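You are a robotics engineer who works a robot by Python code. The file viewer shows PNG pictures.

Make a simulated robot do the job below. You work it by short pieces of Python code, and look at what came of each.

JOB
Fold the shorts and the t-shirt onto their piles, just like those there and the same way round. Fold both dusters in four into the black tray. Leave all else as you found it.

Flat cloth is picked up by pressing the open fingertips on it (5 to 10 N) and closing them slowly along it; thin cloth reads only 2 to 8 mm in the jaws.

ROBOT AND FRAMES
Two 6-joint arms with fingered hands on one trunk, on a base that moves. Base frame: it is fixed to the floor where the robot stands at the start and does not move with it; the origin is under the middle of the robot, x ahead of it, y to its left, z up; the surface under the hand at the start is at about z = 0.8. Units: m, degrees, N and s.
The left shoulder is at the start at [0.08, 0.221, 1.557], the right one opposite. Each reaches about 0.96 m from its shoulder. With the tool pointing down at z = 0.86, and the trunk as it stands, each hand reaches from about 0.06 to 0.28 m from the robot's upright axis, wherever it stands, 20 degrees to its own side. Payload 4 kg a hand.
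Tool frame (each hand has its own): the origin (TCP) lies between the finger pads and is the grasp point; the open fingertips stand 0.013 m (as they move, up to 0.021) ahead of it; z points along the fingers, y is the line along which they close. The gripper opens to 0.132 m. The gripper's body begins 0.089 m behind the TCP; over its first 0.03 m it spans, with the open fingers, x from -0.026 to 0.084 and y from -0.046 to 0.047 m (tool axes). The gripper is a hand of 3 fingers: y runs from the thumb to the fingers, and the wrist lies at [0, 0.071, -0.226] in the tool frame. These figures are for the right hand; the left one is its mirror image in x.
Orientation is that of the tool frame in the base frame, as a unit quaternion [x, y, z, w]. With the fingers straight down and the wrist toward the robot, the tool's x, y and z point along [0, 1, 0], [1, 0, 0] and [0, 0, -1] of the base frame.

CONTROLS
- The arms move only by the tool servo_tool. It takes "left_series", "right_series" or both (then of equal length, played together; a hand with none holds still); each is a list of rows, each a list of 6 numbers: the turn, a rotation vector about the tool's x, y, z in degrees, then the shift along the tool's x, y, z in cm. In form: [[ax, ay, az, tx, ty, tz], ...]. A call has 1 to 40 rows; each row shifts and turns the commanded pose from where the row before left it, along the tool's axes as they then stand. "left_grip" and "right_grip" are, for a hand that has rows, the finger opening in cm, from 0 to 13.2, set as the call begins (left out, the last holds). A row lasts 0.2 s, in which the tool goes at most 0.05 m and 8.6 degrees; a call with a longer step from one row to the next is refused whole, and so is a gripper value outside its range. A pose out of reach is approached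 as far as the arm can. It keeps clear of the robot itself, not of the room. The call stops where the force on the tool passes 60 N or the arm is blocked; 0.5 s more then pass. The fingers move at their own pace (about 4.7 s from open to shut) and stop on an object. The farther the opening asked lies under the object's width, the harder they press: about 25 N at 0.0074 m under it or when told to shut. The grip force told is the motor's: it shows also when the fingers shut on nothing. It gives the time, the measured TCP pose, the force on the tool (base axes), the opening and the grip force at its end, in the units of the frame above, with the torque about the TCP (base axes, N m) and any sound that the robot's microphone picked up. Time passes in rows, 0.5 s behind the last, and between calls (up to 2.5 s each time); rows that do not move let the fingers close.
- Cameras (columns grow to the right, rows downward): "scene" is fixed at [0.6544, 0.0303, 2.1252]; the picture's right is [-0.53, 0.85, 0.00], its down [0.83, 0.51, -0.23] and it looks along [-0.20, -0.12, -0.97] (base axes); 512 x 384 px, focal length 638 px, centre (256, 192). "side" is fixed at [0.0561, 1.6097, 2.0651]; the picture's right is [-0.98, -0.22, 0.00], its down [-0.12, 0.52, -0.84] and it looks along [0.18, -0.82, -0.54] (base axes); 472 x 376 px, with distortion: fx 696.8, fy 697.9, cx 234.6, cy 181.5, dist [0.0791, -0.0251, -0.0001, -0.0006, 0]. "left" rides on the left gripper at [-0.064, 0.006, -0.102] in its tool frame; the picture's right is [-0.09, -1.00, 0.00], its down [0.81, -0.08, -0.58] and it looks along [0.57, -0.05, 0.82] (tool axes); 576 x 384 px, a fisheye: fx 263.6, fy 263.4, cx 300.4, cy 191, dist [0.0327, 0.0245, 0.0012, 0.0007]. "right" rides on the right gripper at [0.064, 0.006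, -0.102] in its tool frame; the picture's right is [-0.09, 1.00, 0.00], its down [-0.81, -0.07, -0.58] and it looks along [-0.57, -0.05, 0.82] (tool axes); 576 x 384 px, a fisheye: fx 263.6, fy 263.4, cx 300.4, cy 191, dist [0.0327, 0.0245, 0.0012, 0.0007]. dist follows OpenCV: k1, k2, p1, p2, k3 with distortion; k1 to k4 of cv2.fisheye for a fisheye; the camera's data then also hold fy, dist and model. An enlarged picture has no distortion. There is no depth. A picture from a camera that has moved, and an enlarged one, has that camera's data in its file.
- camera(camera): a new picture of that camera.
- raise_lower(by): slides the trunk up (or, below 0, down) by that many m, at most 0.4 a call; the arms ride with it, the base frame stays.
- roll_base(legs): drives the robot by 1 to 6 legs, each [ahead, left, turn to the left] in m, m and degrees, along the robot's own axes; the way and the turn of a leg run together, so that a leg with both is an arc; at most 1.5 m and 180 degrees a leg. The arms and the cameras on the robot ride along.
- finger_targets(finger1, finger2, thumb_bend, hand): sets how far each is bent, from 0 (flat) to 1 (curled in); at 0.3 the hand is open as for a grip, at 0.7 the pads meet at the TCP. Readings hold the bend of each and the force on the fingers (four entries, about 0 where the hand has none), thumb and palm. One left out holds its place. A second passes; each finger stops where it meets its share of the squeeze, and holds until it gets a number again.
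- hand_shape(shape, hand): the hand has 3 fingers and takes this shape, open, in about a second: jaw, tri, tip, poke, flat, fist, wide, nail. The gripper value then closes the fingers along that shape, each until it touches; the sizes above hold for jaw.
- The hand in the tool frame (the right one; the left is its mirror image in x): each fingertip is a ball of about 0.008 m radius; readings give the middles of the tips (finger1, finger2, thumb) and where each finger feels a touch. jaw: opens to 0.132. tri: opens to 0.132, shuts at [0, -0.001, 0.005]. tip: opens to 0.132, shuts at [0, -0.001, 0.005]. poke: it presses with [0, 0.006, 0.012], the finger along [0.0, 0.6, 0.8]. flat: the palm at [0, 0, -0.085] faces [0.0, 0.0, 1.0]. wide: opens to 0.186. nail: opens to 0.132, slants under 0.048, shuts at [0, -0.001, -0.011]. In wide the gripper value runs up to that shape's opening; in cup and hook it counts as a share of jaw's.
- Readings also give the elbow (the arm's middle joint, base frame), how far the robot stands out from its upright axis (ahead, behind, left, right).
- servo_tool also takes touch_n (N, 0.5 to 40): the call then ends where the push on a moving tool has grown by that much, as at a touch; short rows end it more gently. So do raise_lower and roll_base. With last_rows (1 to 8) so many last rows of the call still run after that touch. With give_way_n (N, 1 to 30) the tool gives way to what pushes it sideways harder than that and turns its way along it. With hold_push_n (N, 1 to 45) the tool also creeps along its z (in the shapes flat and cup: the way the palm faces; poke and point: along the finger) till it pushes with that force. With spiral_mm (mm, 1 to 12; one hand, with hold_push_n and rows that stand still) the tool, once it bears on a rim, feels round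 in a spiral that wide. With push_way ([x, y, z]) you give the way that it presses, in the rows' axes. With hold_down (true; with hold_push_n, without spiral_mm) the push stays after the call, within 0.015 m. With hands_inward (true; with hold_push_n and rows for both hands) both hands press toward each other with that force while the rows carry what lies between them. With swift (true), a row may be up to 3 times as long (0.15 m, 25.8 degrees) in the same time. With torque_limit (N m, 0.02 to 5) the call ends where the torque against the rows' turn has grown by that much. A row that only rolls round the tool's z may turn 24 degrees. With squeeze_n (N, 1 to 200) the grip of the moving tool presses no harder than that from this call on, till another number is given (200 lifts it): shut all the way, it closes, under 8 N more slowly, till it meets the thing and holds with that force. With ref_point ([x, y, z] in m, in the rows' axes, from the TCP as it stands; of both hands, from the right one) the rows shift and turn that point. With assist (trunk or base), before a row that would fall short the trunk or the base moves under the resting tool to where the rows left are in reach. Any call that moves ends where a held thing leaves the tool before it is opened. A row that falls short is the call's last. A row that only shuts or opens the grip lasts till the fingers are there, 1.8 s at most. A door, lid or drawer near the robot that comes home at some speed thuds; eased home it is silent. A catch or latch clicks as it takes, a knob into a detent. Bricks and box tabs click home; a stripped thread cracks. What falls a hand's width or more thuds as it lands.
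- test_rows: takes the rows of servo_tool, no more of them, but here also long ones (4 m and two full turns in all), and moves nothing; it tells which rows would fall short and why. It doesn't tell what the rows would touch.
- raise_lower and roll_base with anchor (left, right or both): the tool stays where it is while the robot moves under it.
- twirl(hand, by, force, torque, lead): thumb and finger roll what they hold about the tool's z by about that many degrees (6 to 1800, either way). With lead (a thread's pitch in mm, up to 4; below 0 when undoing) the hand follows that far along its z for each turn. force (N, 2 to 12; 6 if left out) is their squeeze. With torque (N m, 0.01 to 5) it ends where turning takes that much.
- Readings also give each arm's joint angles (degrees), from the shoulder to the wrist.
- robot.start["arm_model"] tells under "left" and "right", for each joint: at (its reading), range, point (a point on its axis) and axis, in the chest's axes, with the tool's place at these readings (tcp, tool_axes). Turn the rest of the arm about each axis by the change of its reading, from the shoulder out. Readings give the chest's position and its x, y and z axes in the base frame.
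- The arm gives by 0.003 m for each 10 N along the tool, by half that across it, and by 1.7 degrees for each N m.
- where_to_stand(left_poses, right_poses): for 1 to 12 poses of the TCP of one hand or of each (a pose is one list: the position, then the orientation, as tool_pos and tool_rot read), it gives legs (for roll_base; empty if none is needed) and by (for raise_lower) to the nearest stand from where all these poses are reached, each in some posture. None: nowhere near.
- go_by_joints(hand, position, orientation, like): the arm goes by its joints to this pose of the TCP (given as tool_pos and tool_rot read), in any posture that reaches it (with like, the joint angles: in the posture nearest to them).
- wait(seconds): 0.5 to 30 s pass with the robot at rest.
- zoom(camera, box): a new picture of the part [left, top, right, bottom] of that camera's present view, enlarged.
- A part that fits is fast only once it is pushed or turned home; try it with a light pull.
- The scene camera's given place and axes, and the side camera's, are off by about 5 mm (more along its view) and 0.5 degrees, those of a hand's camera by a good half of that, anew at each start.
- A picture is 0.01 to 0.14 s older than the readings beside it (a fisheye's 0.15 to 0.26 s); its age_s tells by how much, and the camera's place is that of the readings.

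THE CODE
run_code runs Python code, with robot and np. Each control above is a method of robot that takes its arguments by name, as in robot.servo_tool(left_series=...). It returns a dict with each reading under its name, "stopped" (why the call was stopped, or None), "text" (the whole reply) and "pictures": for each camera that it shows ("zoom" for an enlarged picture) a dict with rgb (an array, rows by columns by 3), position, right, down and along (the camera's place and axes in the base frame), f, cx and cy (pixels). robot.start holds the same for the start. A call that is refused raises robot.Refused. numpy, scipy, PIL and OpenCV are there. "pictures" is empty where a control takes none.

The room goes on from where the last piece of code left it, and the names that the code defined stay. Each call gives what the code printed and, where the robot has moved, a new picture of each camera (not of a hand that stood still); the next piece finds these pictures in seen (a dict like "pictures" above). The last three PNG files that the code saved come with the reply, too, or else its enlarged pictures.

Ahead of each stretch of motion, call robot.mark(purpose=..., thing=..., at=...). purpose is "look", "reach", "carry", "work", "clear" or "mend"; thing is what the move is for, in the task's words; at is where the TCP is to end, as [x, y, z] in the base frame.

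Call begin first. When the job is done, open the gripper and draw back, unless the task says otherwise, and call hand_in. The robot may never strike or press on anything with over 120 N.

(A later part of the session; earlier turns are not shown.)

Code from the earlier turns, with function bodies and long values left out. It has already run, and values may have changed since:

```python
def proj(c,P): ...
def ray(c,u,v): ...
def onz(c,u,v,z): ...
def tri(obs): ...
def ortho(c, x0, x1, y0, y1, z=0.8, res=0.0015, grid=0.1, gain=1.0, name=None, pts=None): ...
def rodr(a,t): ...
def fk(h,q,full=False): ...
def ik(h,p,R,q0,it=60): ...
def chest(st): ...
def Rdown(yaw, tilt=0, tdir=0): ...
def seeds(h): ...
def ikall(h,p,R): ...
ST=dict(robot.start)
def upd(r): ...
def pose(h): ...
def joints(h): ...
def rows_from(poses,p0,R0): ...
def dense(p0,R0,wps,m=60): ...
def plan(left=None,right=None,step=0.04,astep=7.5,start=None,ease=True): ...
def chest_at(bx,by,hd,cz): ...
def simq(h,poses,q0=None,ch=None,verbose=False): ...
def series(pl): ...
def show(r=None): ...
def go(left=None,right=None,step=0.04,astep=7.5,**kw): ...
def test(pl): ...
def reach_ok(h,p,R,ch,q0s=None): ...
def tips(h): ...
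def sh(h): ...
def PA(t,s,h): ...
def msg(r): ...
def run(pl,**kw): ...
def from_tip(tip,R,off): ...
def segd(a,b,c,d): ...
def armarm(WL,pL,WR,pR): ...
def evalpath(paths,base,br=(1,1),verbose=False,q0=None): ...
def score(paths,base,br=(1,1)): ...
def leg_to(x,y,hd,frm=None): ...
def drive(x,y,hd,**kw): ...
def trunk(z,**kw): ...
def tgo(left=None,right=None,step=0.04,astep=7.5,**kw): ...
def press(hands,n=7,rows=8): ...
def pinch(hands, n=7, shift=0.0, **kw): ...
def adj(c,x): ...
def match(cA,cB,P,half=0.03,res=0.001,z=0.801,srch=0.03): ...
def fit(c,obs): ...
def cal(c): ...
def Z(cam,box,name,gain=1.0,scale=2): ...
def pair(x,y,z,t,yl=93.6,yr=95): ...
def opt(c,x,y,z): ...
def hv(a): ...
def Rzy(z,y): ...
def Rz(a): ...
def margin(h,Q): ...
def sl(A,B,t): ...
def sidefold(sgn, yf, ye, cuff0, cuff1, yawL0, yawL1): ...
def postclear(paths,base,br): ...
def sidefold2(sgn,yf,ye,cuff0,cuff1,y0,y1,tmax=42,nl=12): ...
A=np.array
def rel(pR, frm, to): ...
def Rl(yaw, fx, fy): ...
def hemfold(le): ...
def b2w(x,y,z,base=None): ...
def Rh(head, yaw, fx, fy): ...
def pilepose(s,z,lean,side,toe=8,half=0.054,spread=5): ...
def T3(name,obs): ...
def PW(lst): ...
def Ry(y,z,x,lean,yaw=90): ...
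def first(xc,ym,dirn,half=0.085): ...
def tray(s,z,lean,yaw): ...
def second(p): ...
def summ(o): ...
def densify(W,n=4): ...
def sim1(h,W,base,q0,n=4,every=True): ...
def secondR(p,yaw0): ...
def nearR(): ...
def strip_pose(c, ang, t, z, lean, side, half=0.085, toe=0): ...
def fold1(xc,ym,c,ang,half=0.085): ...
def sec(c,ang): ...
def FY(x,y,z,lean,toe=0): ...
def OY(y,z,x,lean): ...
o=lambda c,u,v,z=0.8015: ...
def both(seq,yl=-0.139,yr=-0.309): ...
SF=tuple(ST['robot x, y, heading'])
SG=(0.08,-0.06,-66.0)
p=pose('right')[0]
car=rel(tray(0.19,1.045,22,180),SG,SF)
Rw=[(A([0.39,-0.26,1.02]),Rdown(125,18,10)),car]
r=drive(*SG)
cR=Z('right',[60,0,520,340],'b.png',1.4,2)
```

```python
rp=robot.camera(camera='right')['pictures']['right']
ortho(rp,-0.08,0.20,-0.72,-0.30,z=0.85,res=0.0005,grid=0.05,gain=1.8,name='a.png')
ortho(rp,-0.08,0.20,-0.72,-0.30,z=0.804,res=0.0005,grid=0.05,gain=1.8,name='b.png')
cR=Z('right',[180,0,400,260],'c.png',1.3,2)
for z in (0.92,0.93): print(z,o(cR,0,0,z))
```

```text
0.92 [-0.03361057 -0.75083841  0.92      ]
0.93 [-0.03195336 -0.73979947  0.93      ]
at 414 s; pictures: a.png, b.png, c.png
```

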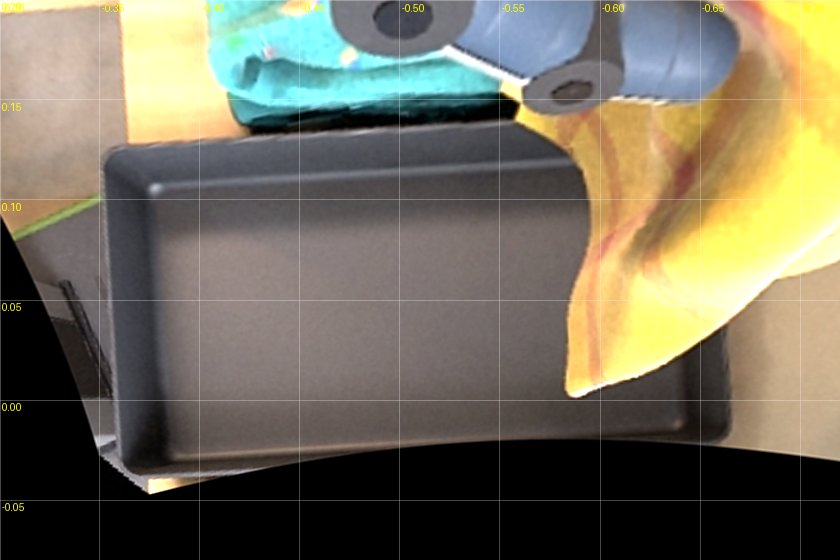

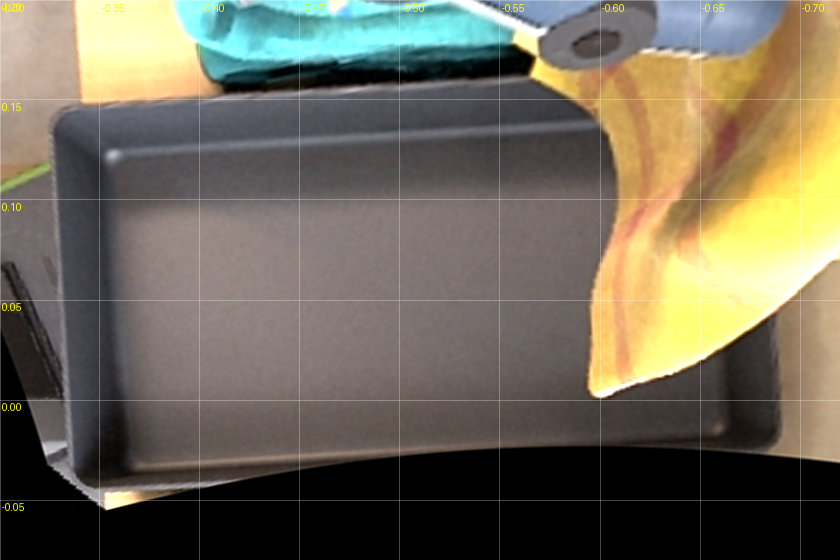

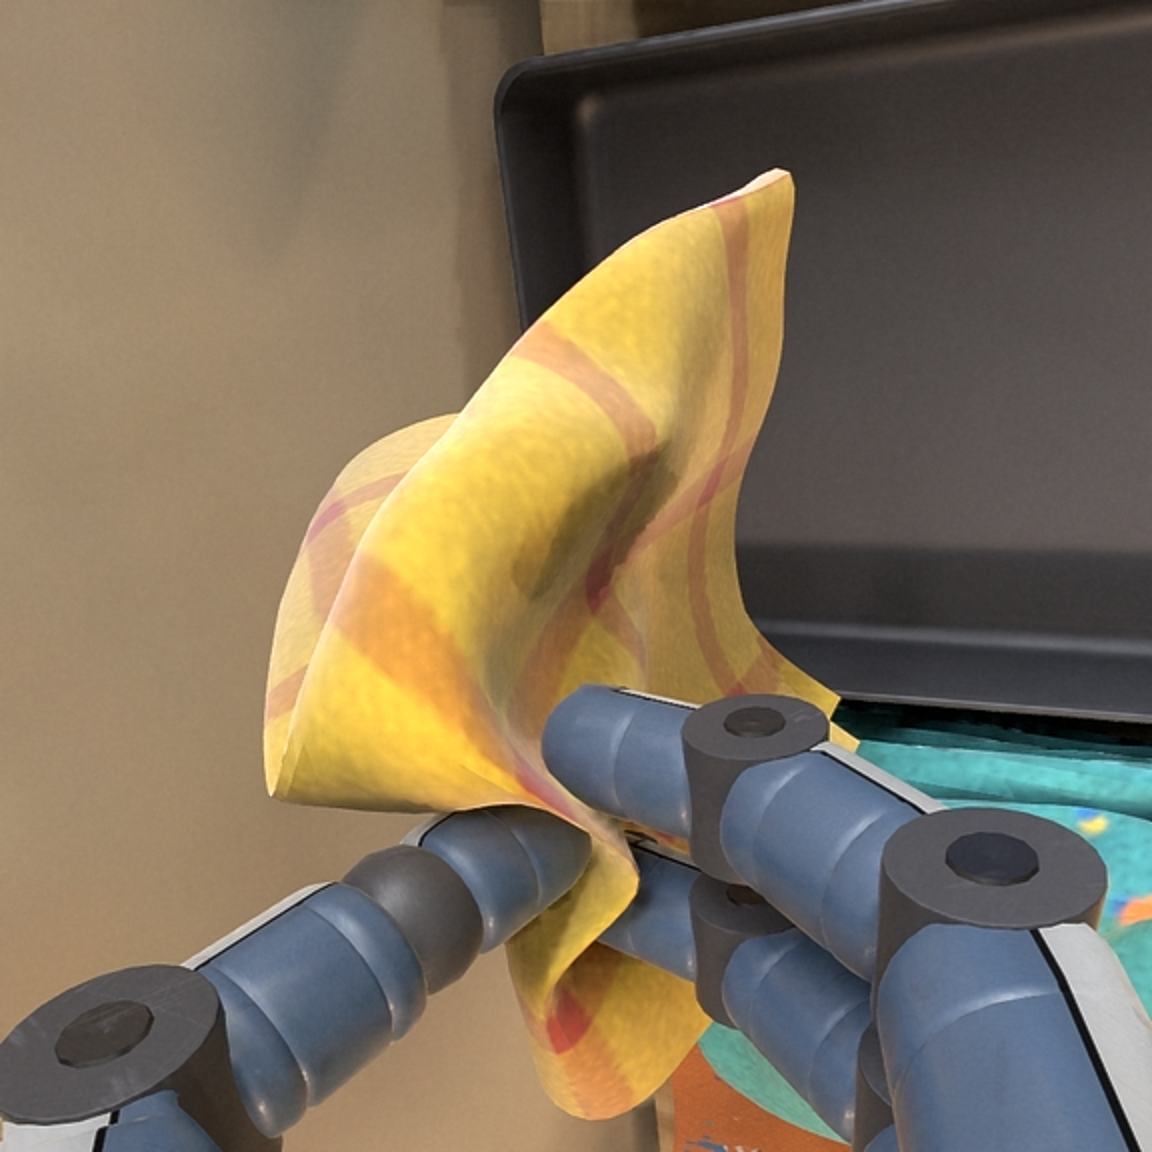

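```python
for nm,uv in [('c1',(780,172)),('c2',(840,697)),('c2b',(858,745)),('mid',(737,540)),('lobe a',(455,415)),('lobe b',(350,465)),('lobe c',(285,600)),('apex',(275,795)),('top -x',(560,305)),('fin +x',(590,1115))]:
    print(nm,[tuple(o(cR,*uv,z).round(3)) for z in (0.92,0.95,1.0,1.04)])
cL=Z('left',[200,250,340,384],'a.png',1.5,2)
```

```text
c1 [(np.float64(0.003), np.float64(-0.568), np.float64(0.92)), (np.float64(0.003), np.float64(-0.56), np.float64(0.95)), (np.float64(0.003), np.float64(-0.547), np.float64(1.0)), (np.float64(0.003), np.float64(-0.536), np.float64(1.04))]
c2 [(np.float64(0.107), np.float64(-0.546), np.float64(0.92)), (np.float64(0.093), np.float64(-0.541), np.float64(0.95)), (np.float64(0.069), np.float64(-0.533), np.float64(1.0)), (np.float64(0.05), np.float64(-0.526), np.float64(1.04))]
c2b [(np.float64(0.12), np.float64(-0.54), np.float64(0.92)), (np.float64(0.103), np.float64(-0.536), np.float64(0.95)), (np.float64(0.077), np.float64(-0.529), np.float64(1.0)), (np.float64(0.055), np.float64(-0.524), np.float64(1.04))]
mid [(np.float64(0.072), np.float64(-0.573), np.float64(0.92)), (np.float64(0.062), np.float64(-0.565), np.float64(0.95)), (np.float64(0.046), np.float64(-0.55), np.float64(1.0)), (np.float64(0.034), np.float64(-0.539), np.float64(1.04))]
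lobe a [(np.float64(0.048), np.float64(-0.645), np.float64(0.92)), (np.float64(0.042), np.float64(-0.627), np.float64(0.95)), (np.float64(0.031), np.float64(-0.596), np.float64(1.0)), (np.float64(0.023), np.float64(-0.571), np.float64(1.04))]
lobe b [(np.float64(0.061), np.float64(-0.679), np.float64(0.92)), (np.float64(0.053), np.float64(-0.656), np.float64(0.95)), (np.float64(0.04), np.float64(-0.617), np.float64(1.0)), (np.float64(0.029), np.float64(-0.586), np.float64(1.04))]
lobe c [(np.float64(0.101), np.float64(-0.712), np.float64(0.92)), (np.float64(0.088), np.float64(-0.684), np.float64(0.95)), (np.float64(0.065), np.float64(-0.638), np.float64(1.0)), (np.float64(0.047), np.float64(-0.601), np.float64(1.04))]
apex [(np.float64(0.174), np.float64(-0.738), np.float64(0.92)), (np.float64(0.15), np.float64(-0.707), np.float64(0.95)), (np.float64(0.111), np.float64(-0.654), np.float64(1.0)), (np.float64(0.08), np.float64(-0.613), np.float64(1.04))]
top -x [(np.float64(0.025), np.float64(-0.615), np.float64(0.92)), (np.float64(0.022), np.float64(-0.601), np.float64(0.95)), (np.float64(0.017), np.float64(-0.577), np.float64(1.0)), (np.float64(0.013), np.float64(-0.557), np.float64(1.04))]
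fin +x [(np.float64(0.297), np.float64(-0.624), np.float64(0.92)), (np.float64(0.256), np.float64(-0.608), np.float64(0.95)), (np.float64(0.189), np.float64(-0.582), np.float64(1.0)), (np.float64(0.135), np.float64(-0.561), np.float64(1.04))]
at 414 s; pictures: a.png
```

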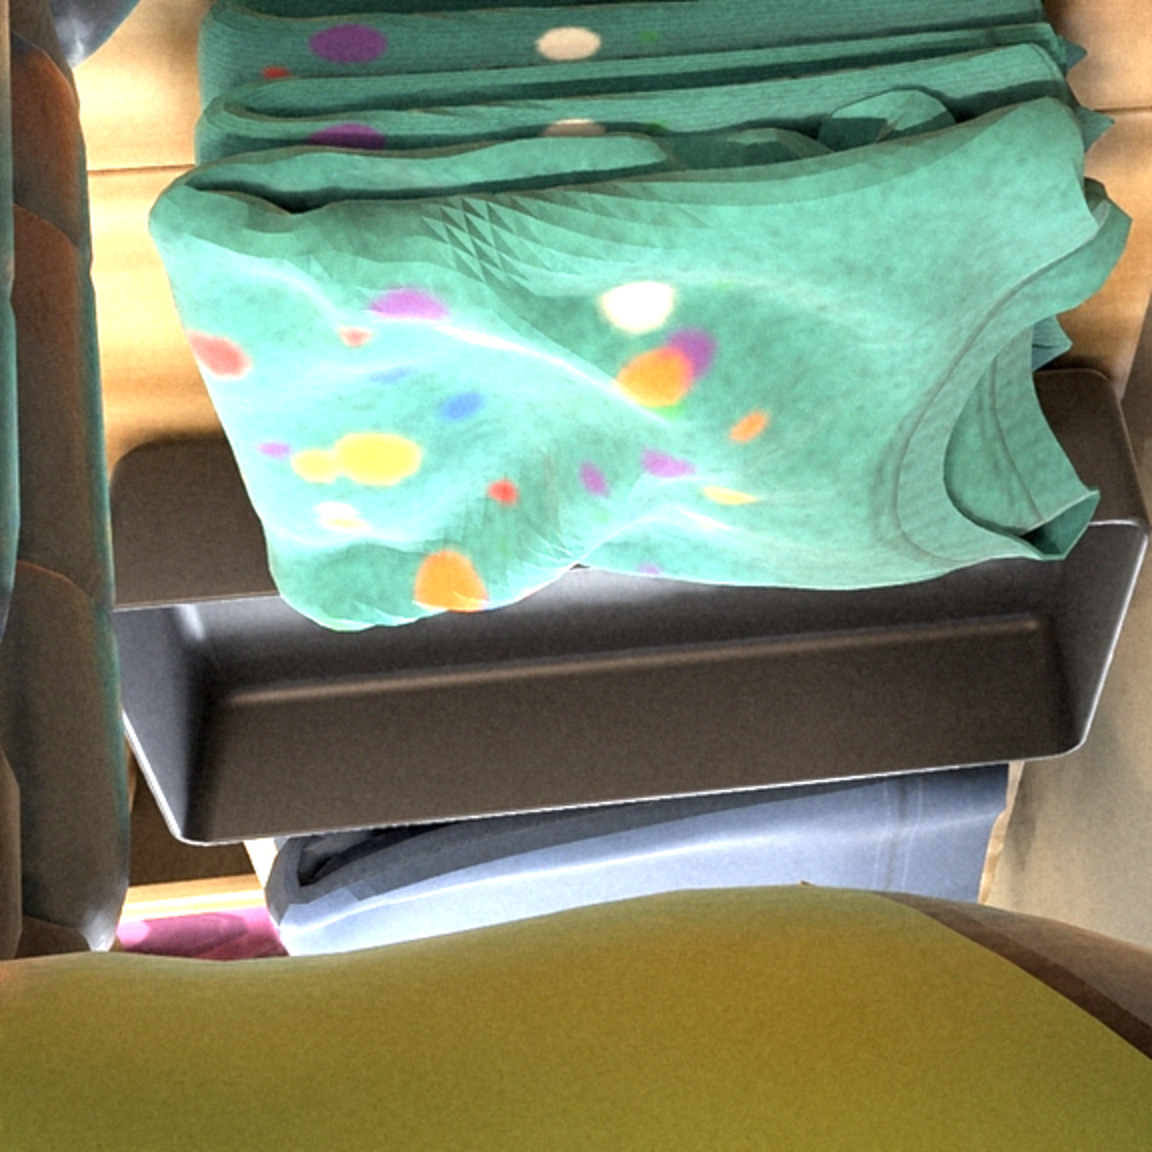

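```python
TH=-86.9; T0=A([0.0445,-0.361,0])
def tray(s,z,lean,yaw=180,dx=0.0): return (T0+A([0,0,z])+hv(TH)*s+hv(TH+90)*dx,Rh(TH,yaw,lean,0))
Rw=[tray(0.225,0.985,20,dx=0.008),tray(0.245,0.93,20,dx=0.008),tray(0.228,0.902,24,dx=0.008),tray(0.195,0.868,30,dx=0.008)]
simq('right',Rw+[tray(0.16,0.842,36,dx=0.008),tray(0.135,0.83,40,dx=0.008)],verbose=True)
robot.mark(purpose='carry',thing='yellow duster',at=[float(v) for v in Rw[-1][0]])
r=tgo(right=Rw,step=0.014,astep=5)
print(ST['right_contact_force'])
cR=Z('right',[150,0,450,280],'c.png',1.4,2)
cL=Z('left',[200,250,360,384],'a.png',1.5,2)
```

```text
[ 0.065 -0.585  0.985] [  -6  -18  131  -28  -58 -149] 0.0 elb [-0.11 -0.16  1.08] wr [ 0.06 -0.44  1.17]
[ 0.066 -0.605  0.93 ] [  -4  -17  120  -29  -50 -146] 0.0 elb [-0.11 -0.16  1.08] wr [ 0.06 -0.46  1.12]
[ 0.065 -0.588  0.902] [  -8  -22  117  -40  -42 -133] 0.0 elb [-0.13 -0.14  1.09] wr [ 0.06 -0.43  1.08]
[ 0.063 -0.555  0.868] [ -15  -27  112  -64  -38 -107] 0.0 elb [-0.16 -0.12  1.1 ] wr [ 0.05 -0.38  1.03]
[ 0.061 -0.52   0.842] [-26 -31 106 -85 -46 -82] 0.0 elb [-0.2  -0.13  1.11] wr [ 0.05 -0.33  0.98]
[ 0.06  -0.495  0.83 ] [-36 -32 102 -91 -56 -72] 0.0 elb [-0.22 -0.15  1.11] wr [ 0.05 -0.3   0.96]
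MSG: right joints allow a turn about the tool's z of: [310.0, -20.0]
[-0.6, -1.4, -0.6]
at 418 s; pictures: scene, right, side, c.png, a.png
```

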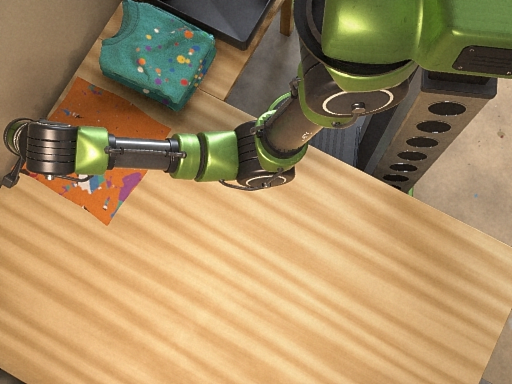

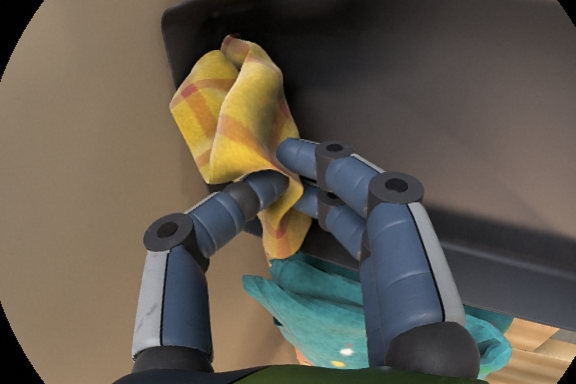

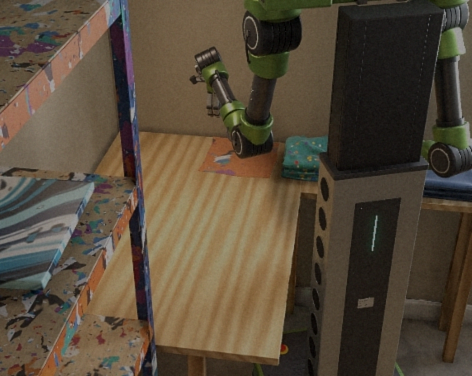

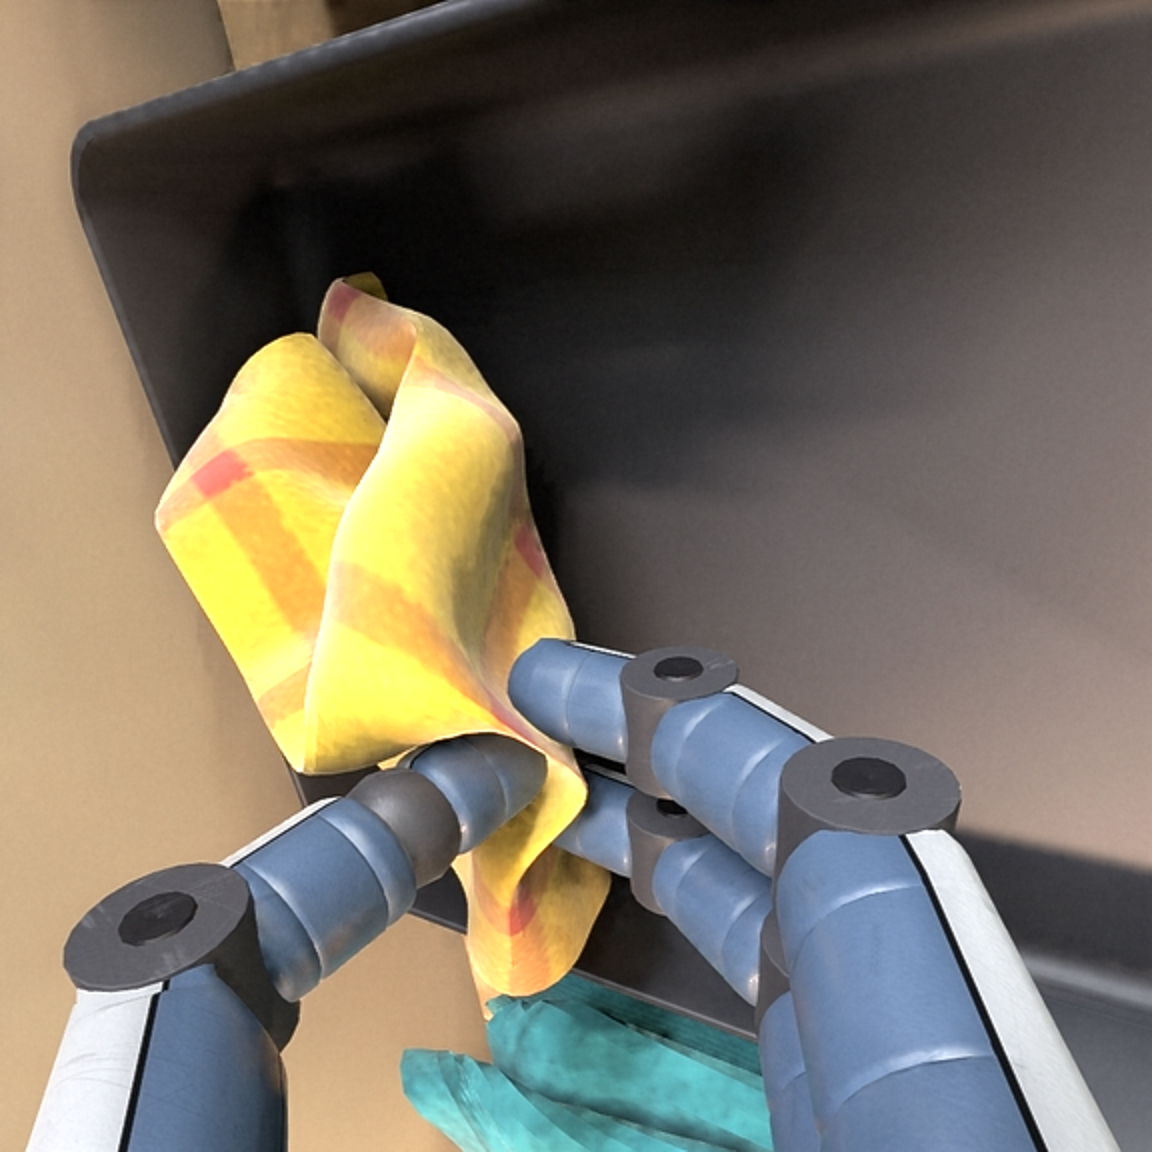

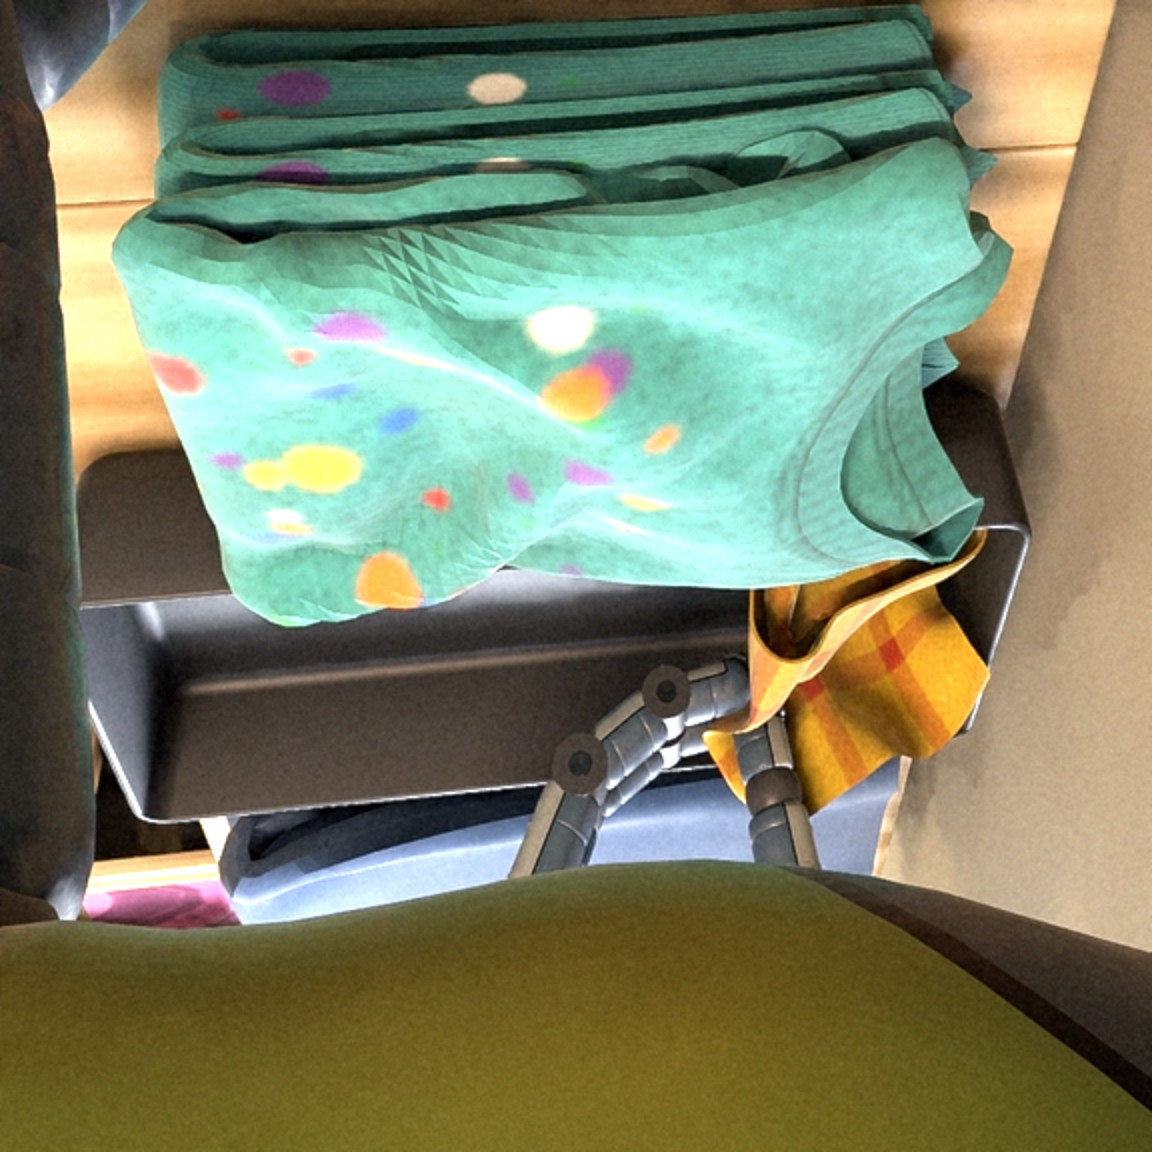

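```python
Rw=[tray(0.162,0.85,36,dx=0.006),tray(0.135,0.833,40,dx=0.004)]
robot.mark(purpose='carry',thing='yellow duster',at=[float(v) for v in Rw[-1][0]])
r=tgo(right=Rw,step=0.012,astep=5)
print(ST['right_contact_force'],joints('right'))
cR=Z('right',[150,0,450,280],'c.png',1.4,2)
cL=Z('left',[200,250,360,384],'a.png',1.5,2)
```

```text
MSG: right joints allow a turn about the tool's z of: [300.0, -50.0]
[-1.2, -1.6, -0.6] [-39.5 -32.3 103.2 -89.9 -59.6 -73.2]
at 420 s; pictures: scene, right, side, c.png, a.png
```

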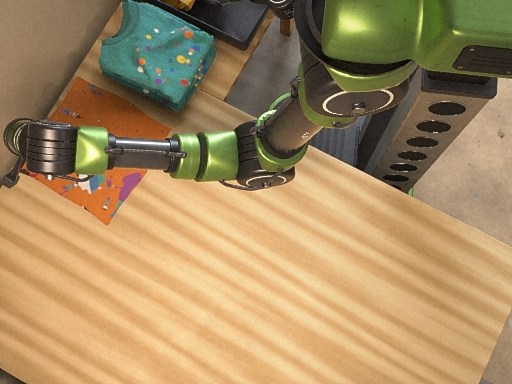

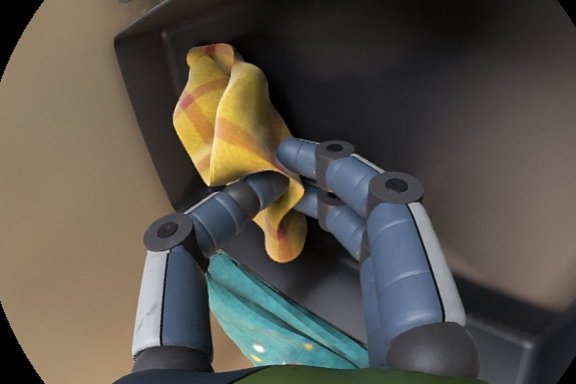

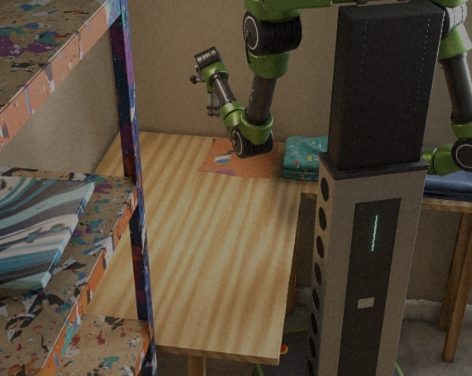

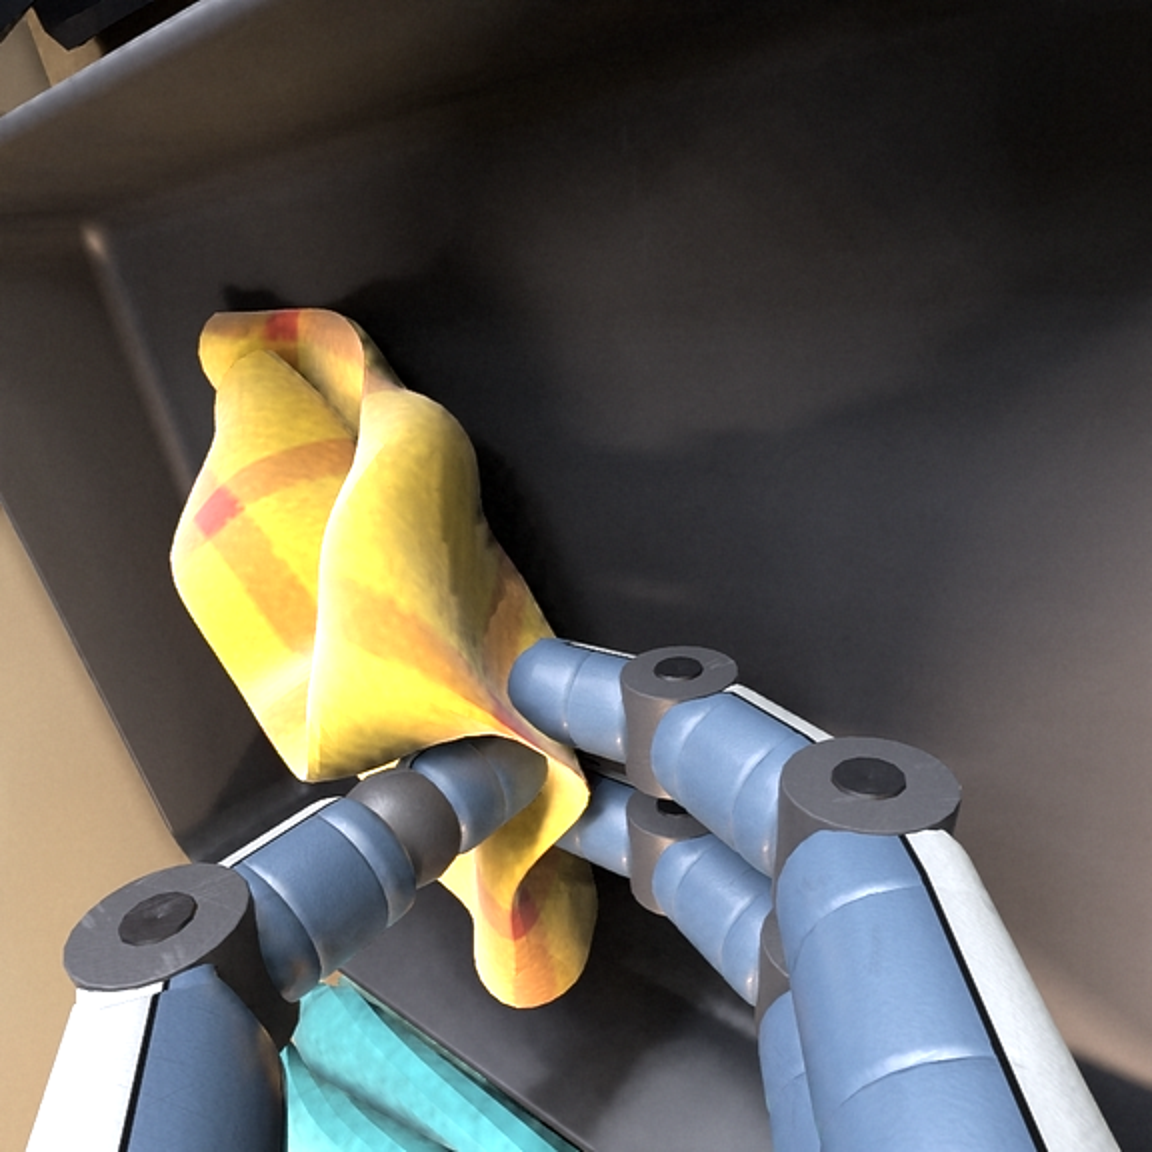

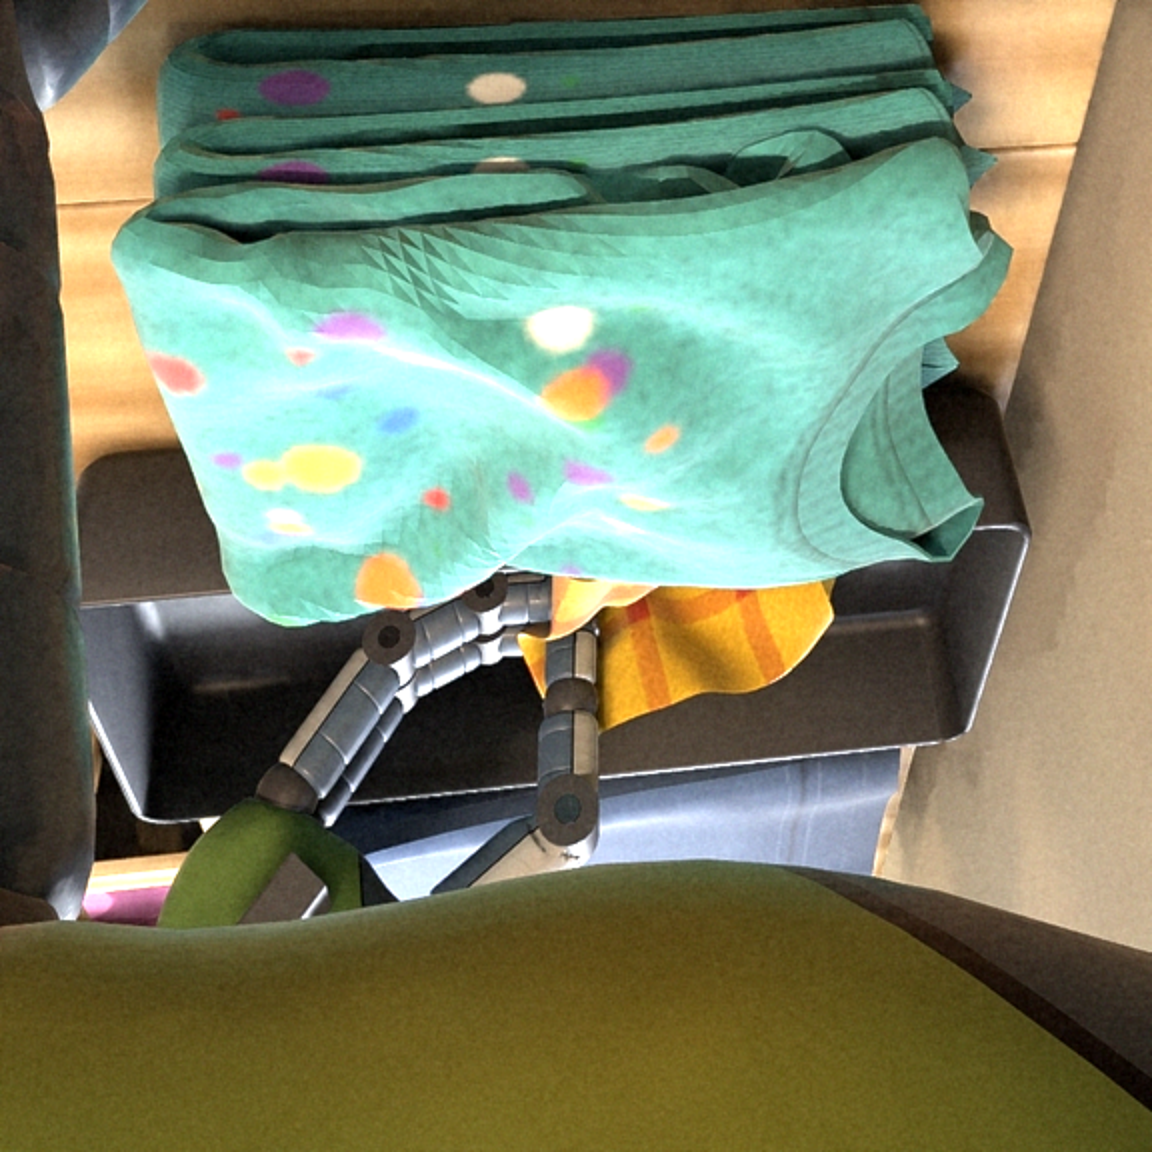

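```python
import inspect
print(pose('right'), pose('left'))
from PIL import Image
r=robot.camera(camera='right'); Image.fromarray(r['pictures']['right']['rgb']).resize((1152,768)).save('a.png')
r=robot.camera(camera='scene'); Image.fromarray(r['pictures']['scene']['rgb']).resize((1024,768)).save('b.png')
r=robot.camera(camera='side'); Image.fromarray(r['pictures']['side']['rgb']).resize((944,752)).save('c.png')
```

```text
(array([ 0.0552, -0.4952,  0.8332]), array([[-0.99844796, -0.04208101,  0.03648088],
       [-0.05568134,  0.76744242, -0.63869533],
       [-0.00112003, -0.63973535, -0.76859445]])) (array([ 0.5726, -0.4907,  0.9846]), array([[-0.99992805, -0.01197912,  0.00062354],
       [-0.01197912,  0.99452406, -0.10381907],
       [ 0.00062354, -0.10381907, -0.994596  ]]))
at 420 s; pictures: a.png, b.png, c.png
```

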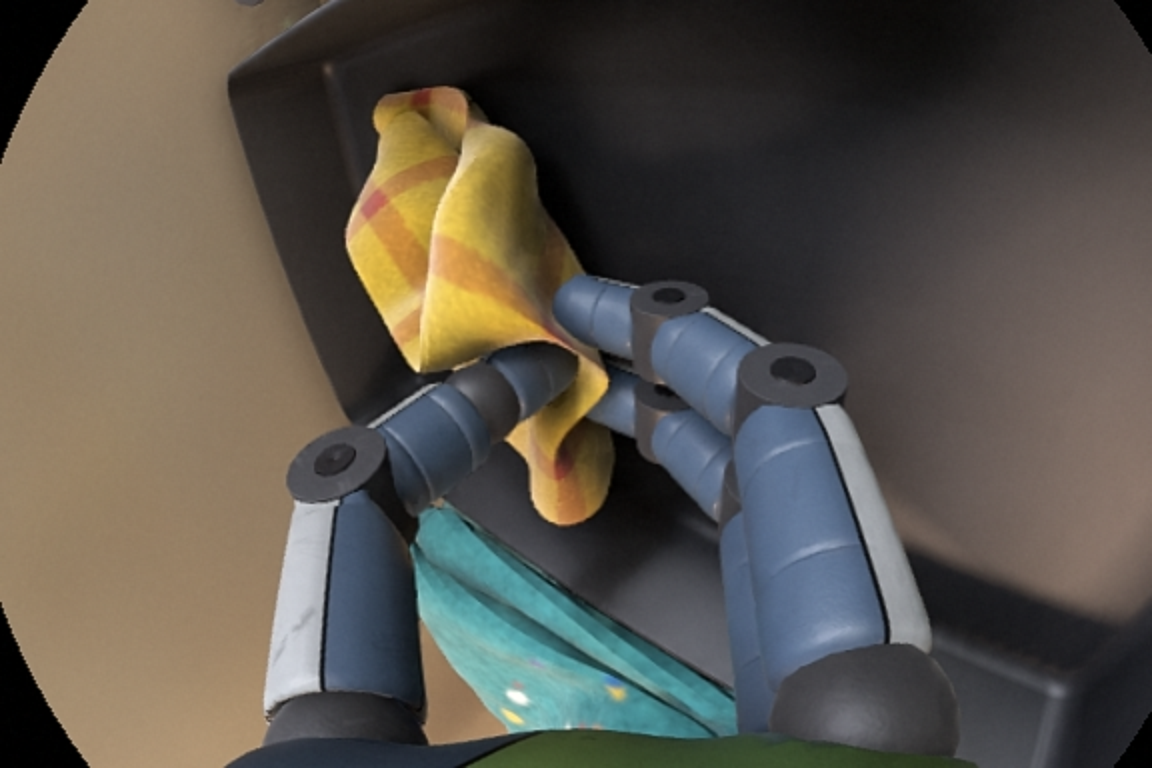

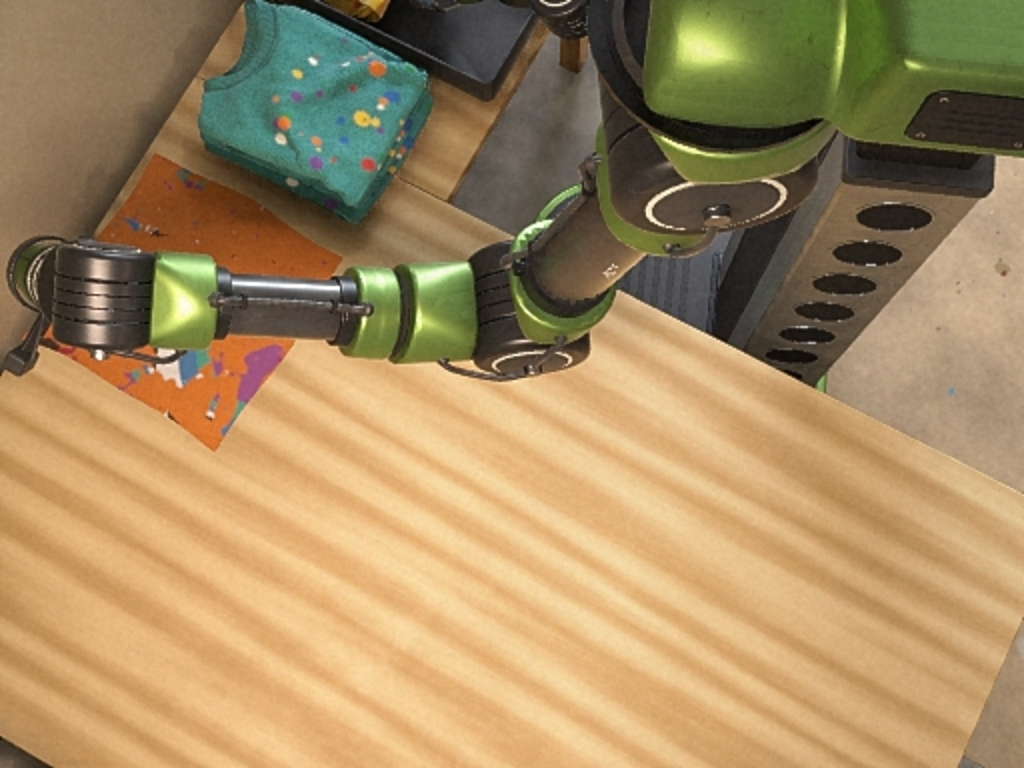

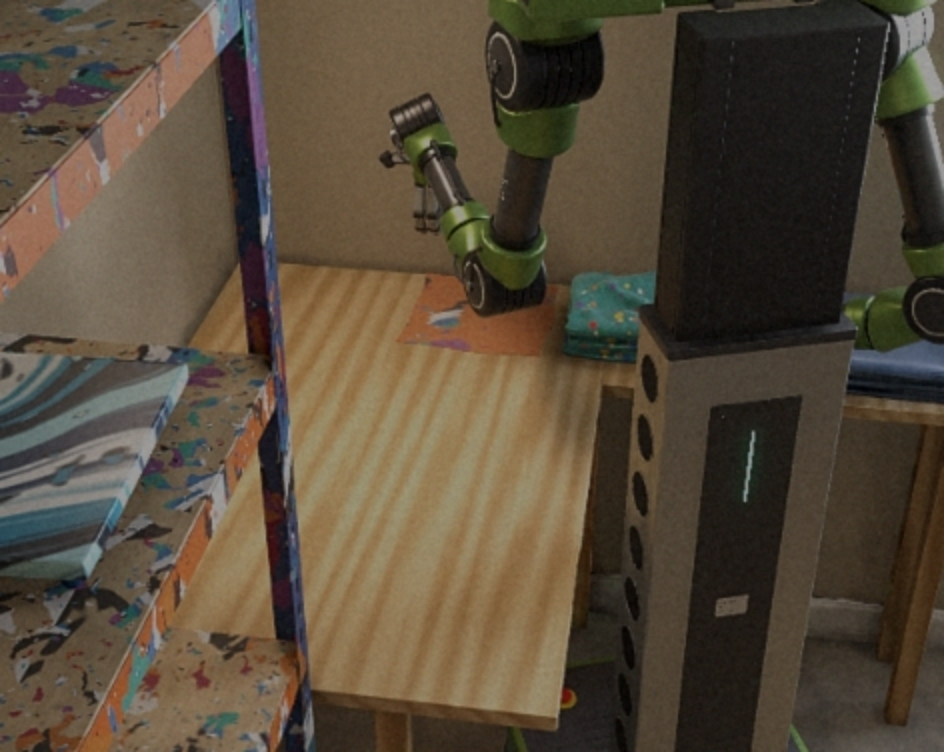

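```python
r=robot.camera(camera='right'); c=r['pictures']['right']
print(tips('right'))
print({k:ST[k] for k in ST if 'right' in k and k!='text'})
ortho(c,-0.08,0.2,-0.70,-0.33,z=0.81,res=0.0005,grid=0.05,gain=1.4,name='a.png')
Z('scene',[110,0,260,80],'b.png',1.3,2)
simq('right',[tray(0.135,0.833,40,dx=0.004),tray(0.12,0.828,35,dx=0.004),tray(0.105,0.83,28,dx=0.004),tray(0.105,0.88,28,dx=0.004),tray(0.11,0.93,30,dx=0.004)],verbose=True)
```

```text
[array([ 0.04329048, -0.49708019,  0.82938316]), array([ 0.06702469, -0.49701268,  0.82837187]), array([ 0.05501678, -0.50639569,  0.83885181])]
{'right_tool_pos': [0.0552, -0.4952, 0.8332], 'right_tool_rot': [-0.026, 0.94, -0.34, 0.01], 'right_contact_force': [-1.2, -1.6, -0.6], 'right_ft_torque': [0.15, -0.21, 0.16], 'right_gripper_width': 0.0008, 'right_grasp_force': 25.1, 'right_shape': 'jaw', 'right_bend': [0.73, 0.73, 0.67], 'right_finger forces': [0.0, 0.0, 0.0, 0.0, 0.1, 0.1], 'right_fingertips': [[0.012, 0.0015, 0.0037], [-0.0117, 0.0012, 0.0053], [0.0008, -0.0122, 0.0028]], 'right_joint angles': [-39.5, -32.3, 0.0, 103.2, -89.9, -59.6, -73.2], 'right_elbow': [-0.24, -0.152, 1.11], "right joints allow a turn about the tool's z of": [300.0, -50.0], 'right_mean force': [0.09, 0.38, 7.44], 'stopped in row 6 (right hand)': "the force on the tool changed by as much as was asked; the commanded pose now lies on the row's line, as far along as the tool got", 'right hand out of reach, approached as far as the arm can': 'row 6 (row 6: the arm would meet the other arm; short by 0.007 m and 1.0 degrees)', 'right_touch': [[0.0161, 0.0331, 0.0098], None, None], 'stopped in row 5 (right hand)': "the force on the tool changed by as much as was asked; the commanded pose now lies on the row's line, as far along as the tool got"}
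[ 0.056 -0.496  0.833] [-35 -33 103 -92 -55 -72] 0.0 elb [-0.22 -0.14  1.12] wr [ 0.04 -0.3   0.96]
[ 0.055 -0.481  0.828] [-36 -34 106 -84 -55 -77] 0.0 elb [-0.23 -0.14  1.12] wr [ 0.04 -0.29  0.97]
[ 0.054 -0.466  0.83 ] [-35 -35 111 -73 -53 -87] 0.0 elb [-0.23 -0.13  1.12] wr [ 0.04 -0.3   1.  ]
[ 0.054 -0.466  0.88 ] [-34 -37 120 -68 -56 -96] 0.0 elb [-0.24 -0.13  1.13] wr [ 0.04 -0.3   1.05]
[ 0.054 -0.471  0.93 ] [ -35  -39  128  -67  -58 -102] 0.0 elb [-0.25 -0.12  1.14] wr [ 0.04 -0.3   1.09]
at 420 s; pictures: a.png, b.png
```

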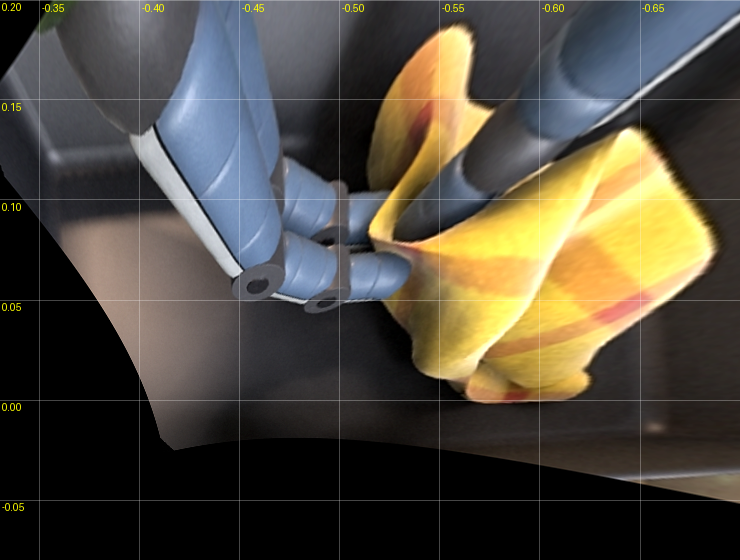

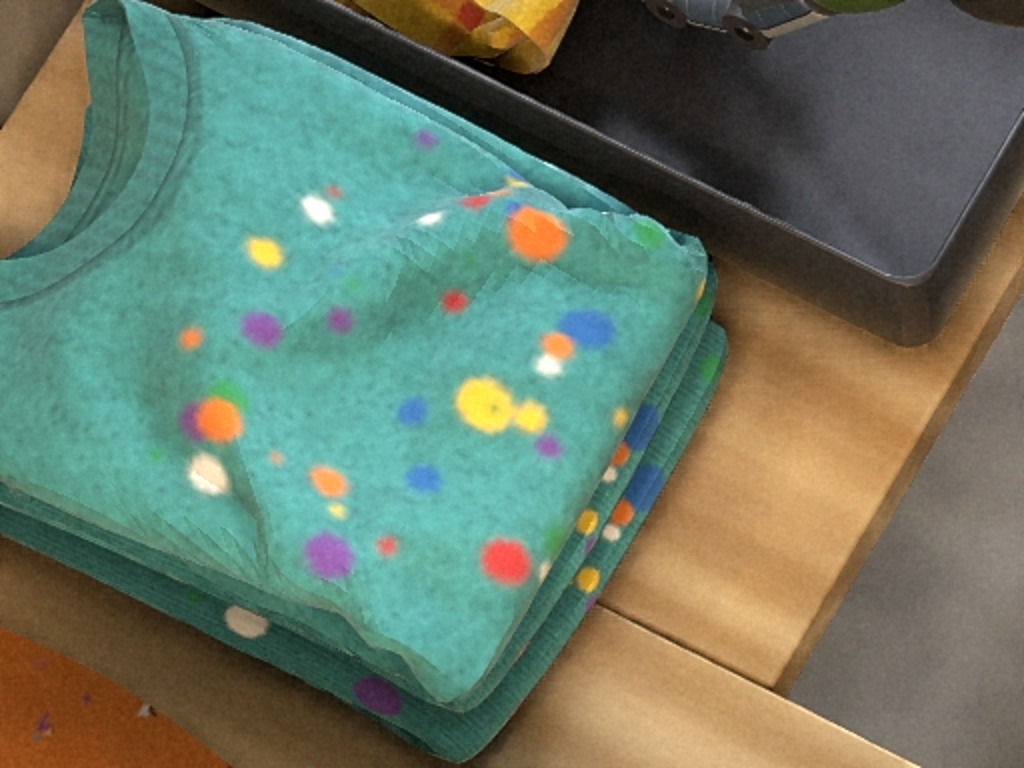

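```python
robot.mark(purpose='clear',thing='yellow duster',at=[0.055,-0.49,0.833])
r=upd(robot.servo_tool(right_series=[[0]*6]*5,right_grip=2.4))
print(r['stopped'],pose('right')[0],ST['right_contact_force'],ST['right_gripper_width'])
r=robot.camera(camera='right'); c=r['pictures']['right']; Image.fromarray(c['rgb']).resize((1152,768),Image.BICUBIC).save('a.png')
```

```text
None [ 0.0553 -0.4953  0.8333] [-1.2, -1.9, -0.5] 0.0252
at 422 s; pictures: scene, right, side, a.png
```

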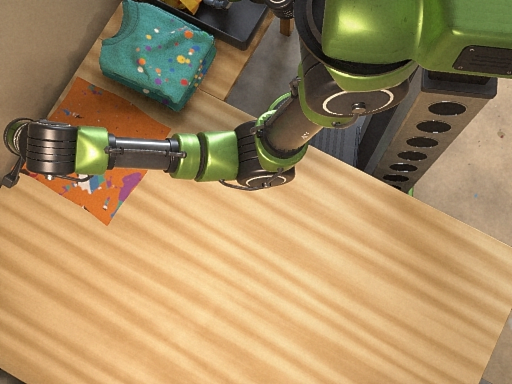

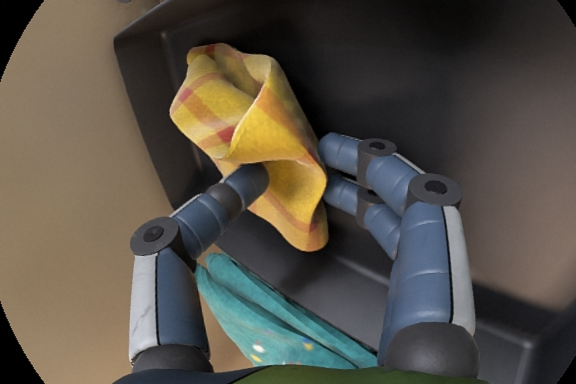

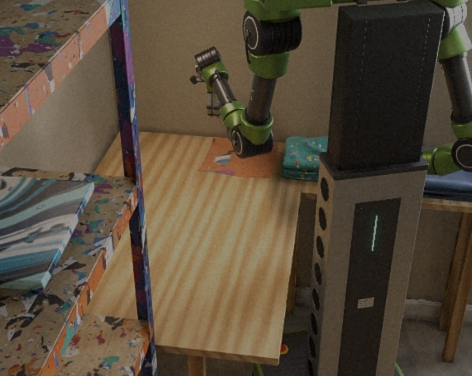

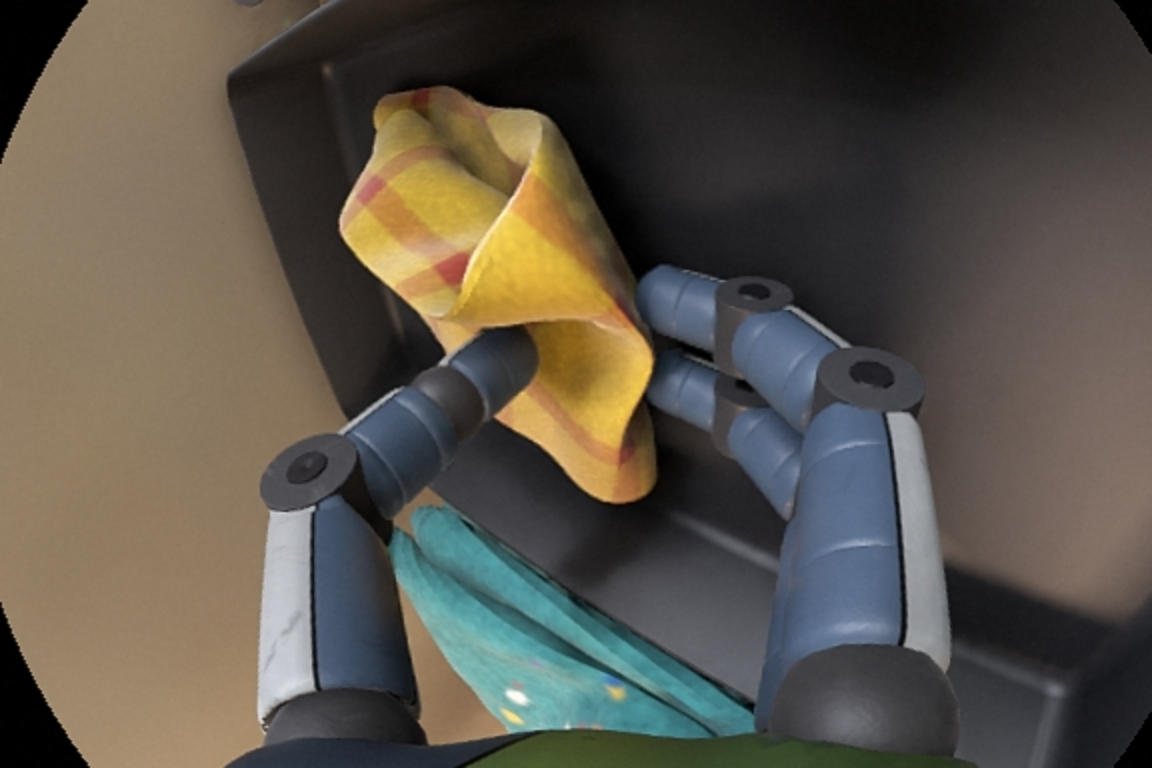

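```python
W=[tray(0.128,0.831,30,dx=-0.015),tray(0.120,0.828,22,dx=-0.042)]
robot.mark(purpose='work',thing='yellow duster',at=list(W[-1][0]))
r=tgo(right=W,step=0.008,astep=3)
print(r['stopped'],pose('right')[0],ST['right_contact_force'],ST['right_gripper_width'],tips('right'))
r=robot.camera(camera='right'); c=r['pictures']['right']; Image.fromarray(c['rgb']).resize((1152,768),Image.BICUBIC).save('a.png')
```

```text
MSG: right joints allow a turn about the tool's z of: [230.0, -10.0]
None [ 0.0091 -0.4835  0.8277] [-0.4, -1.1, -0.5] 0.0252 [array([-0.00379594, -0.46765438,  0.8157966 ]), array([ 0.0206252, -0.4655524,  0.8152584]), array([ 0.01024575, -0.5042967 ,  0.83196666])]
at 424 s; pictures: scene, right, side, a.png
```

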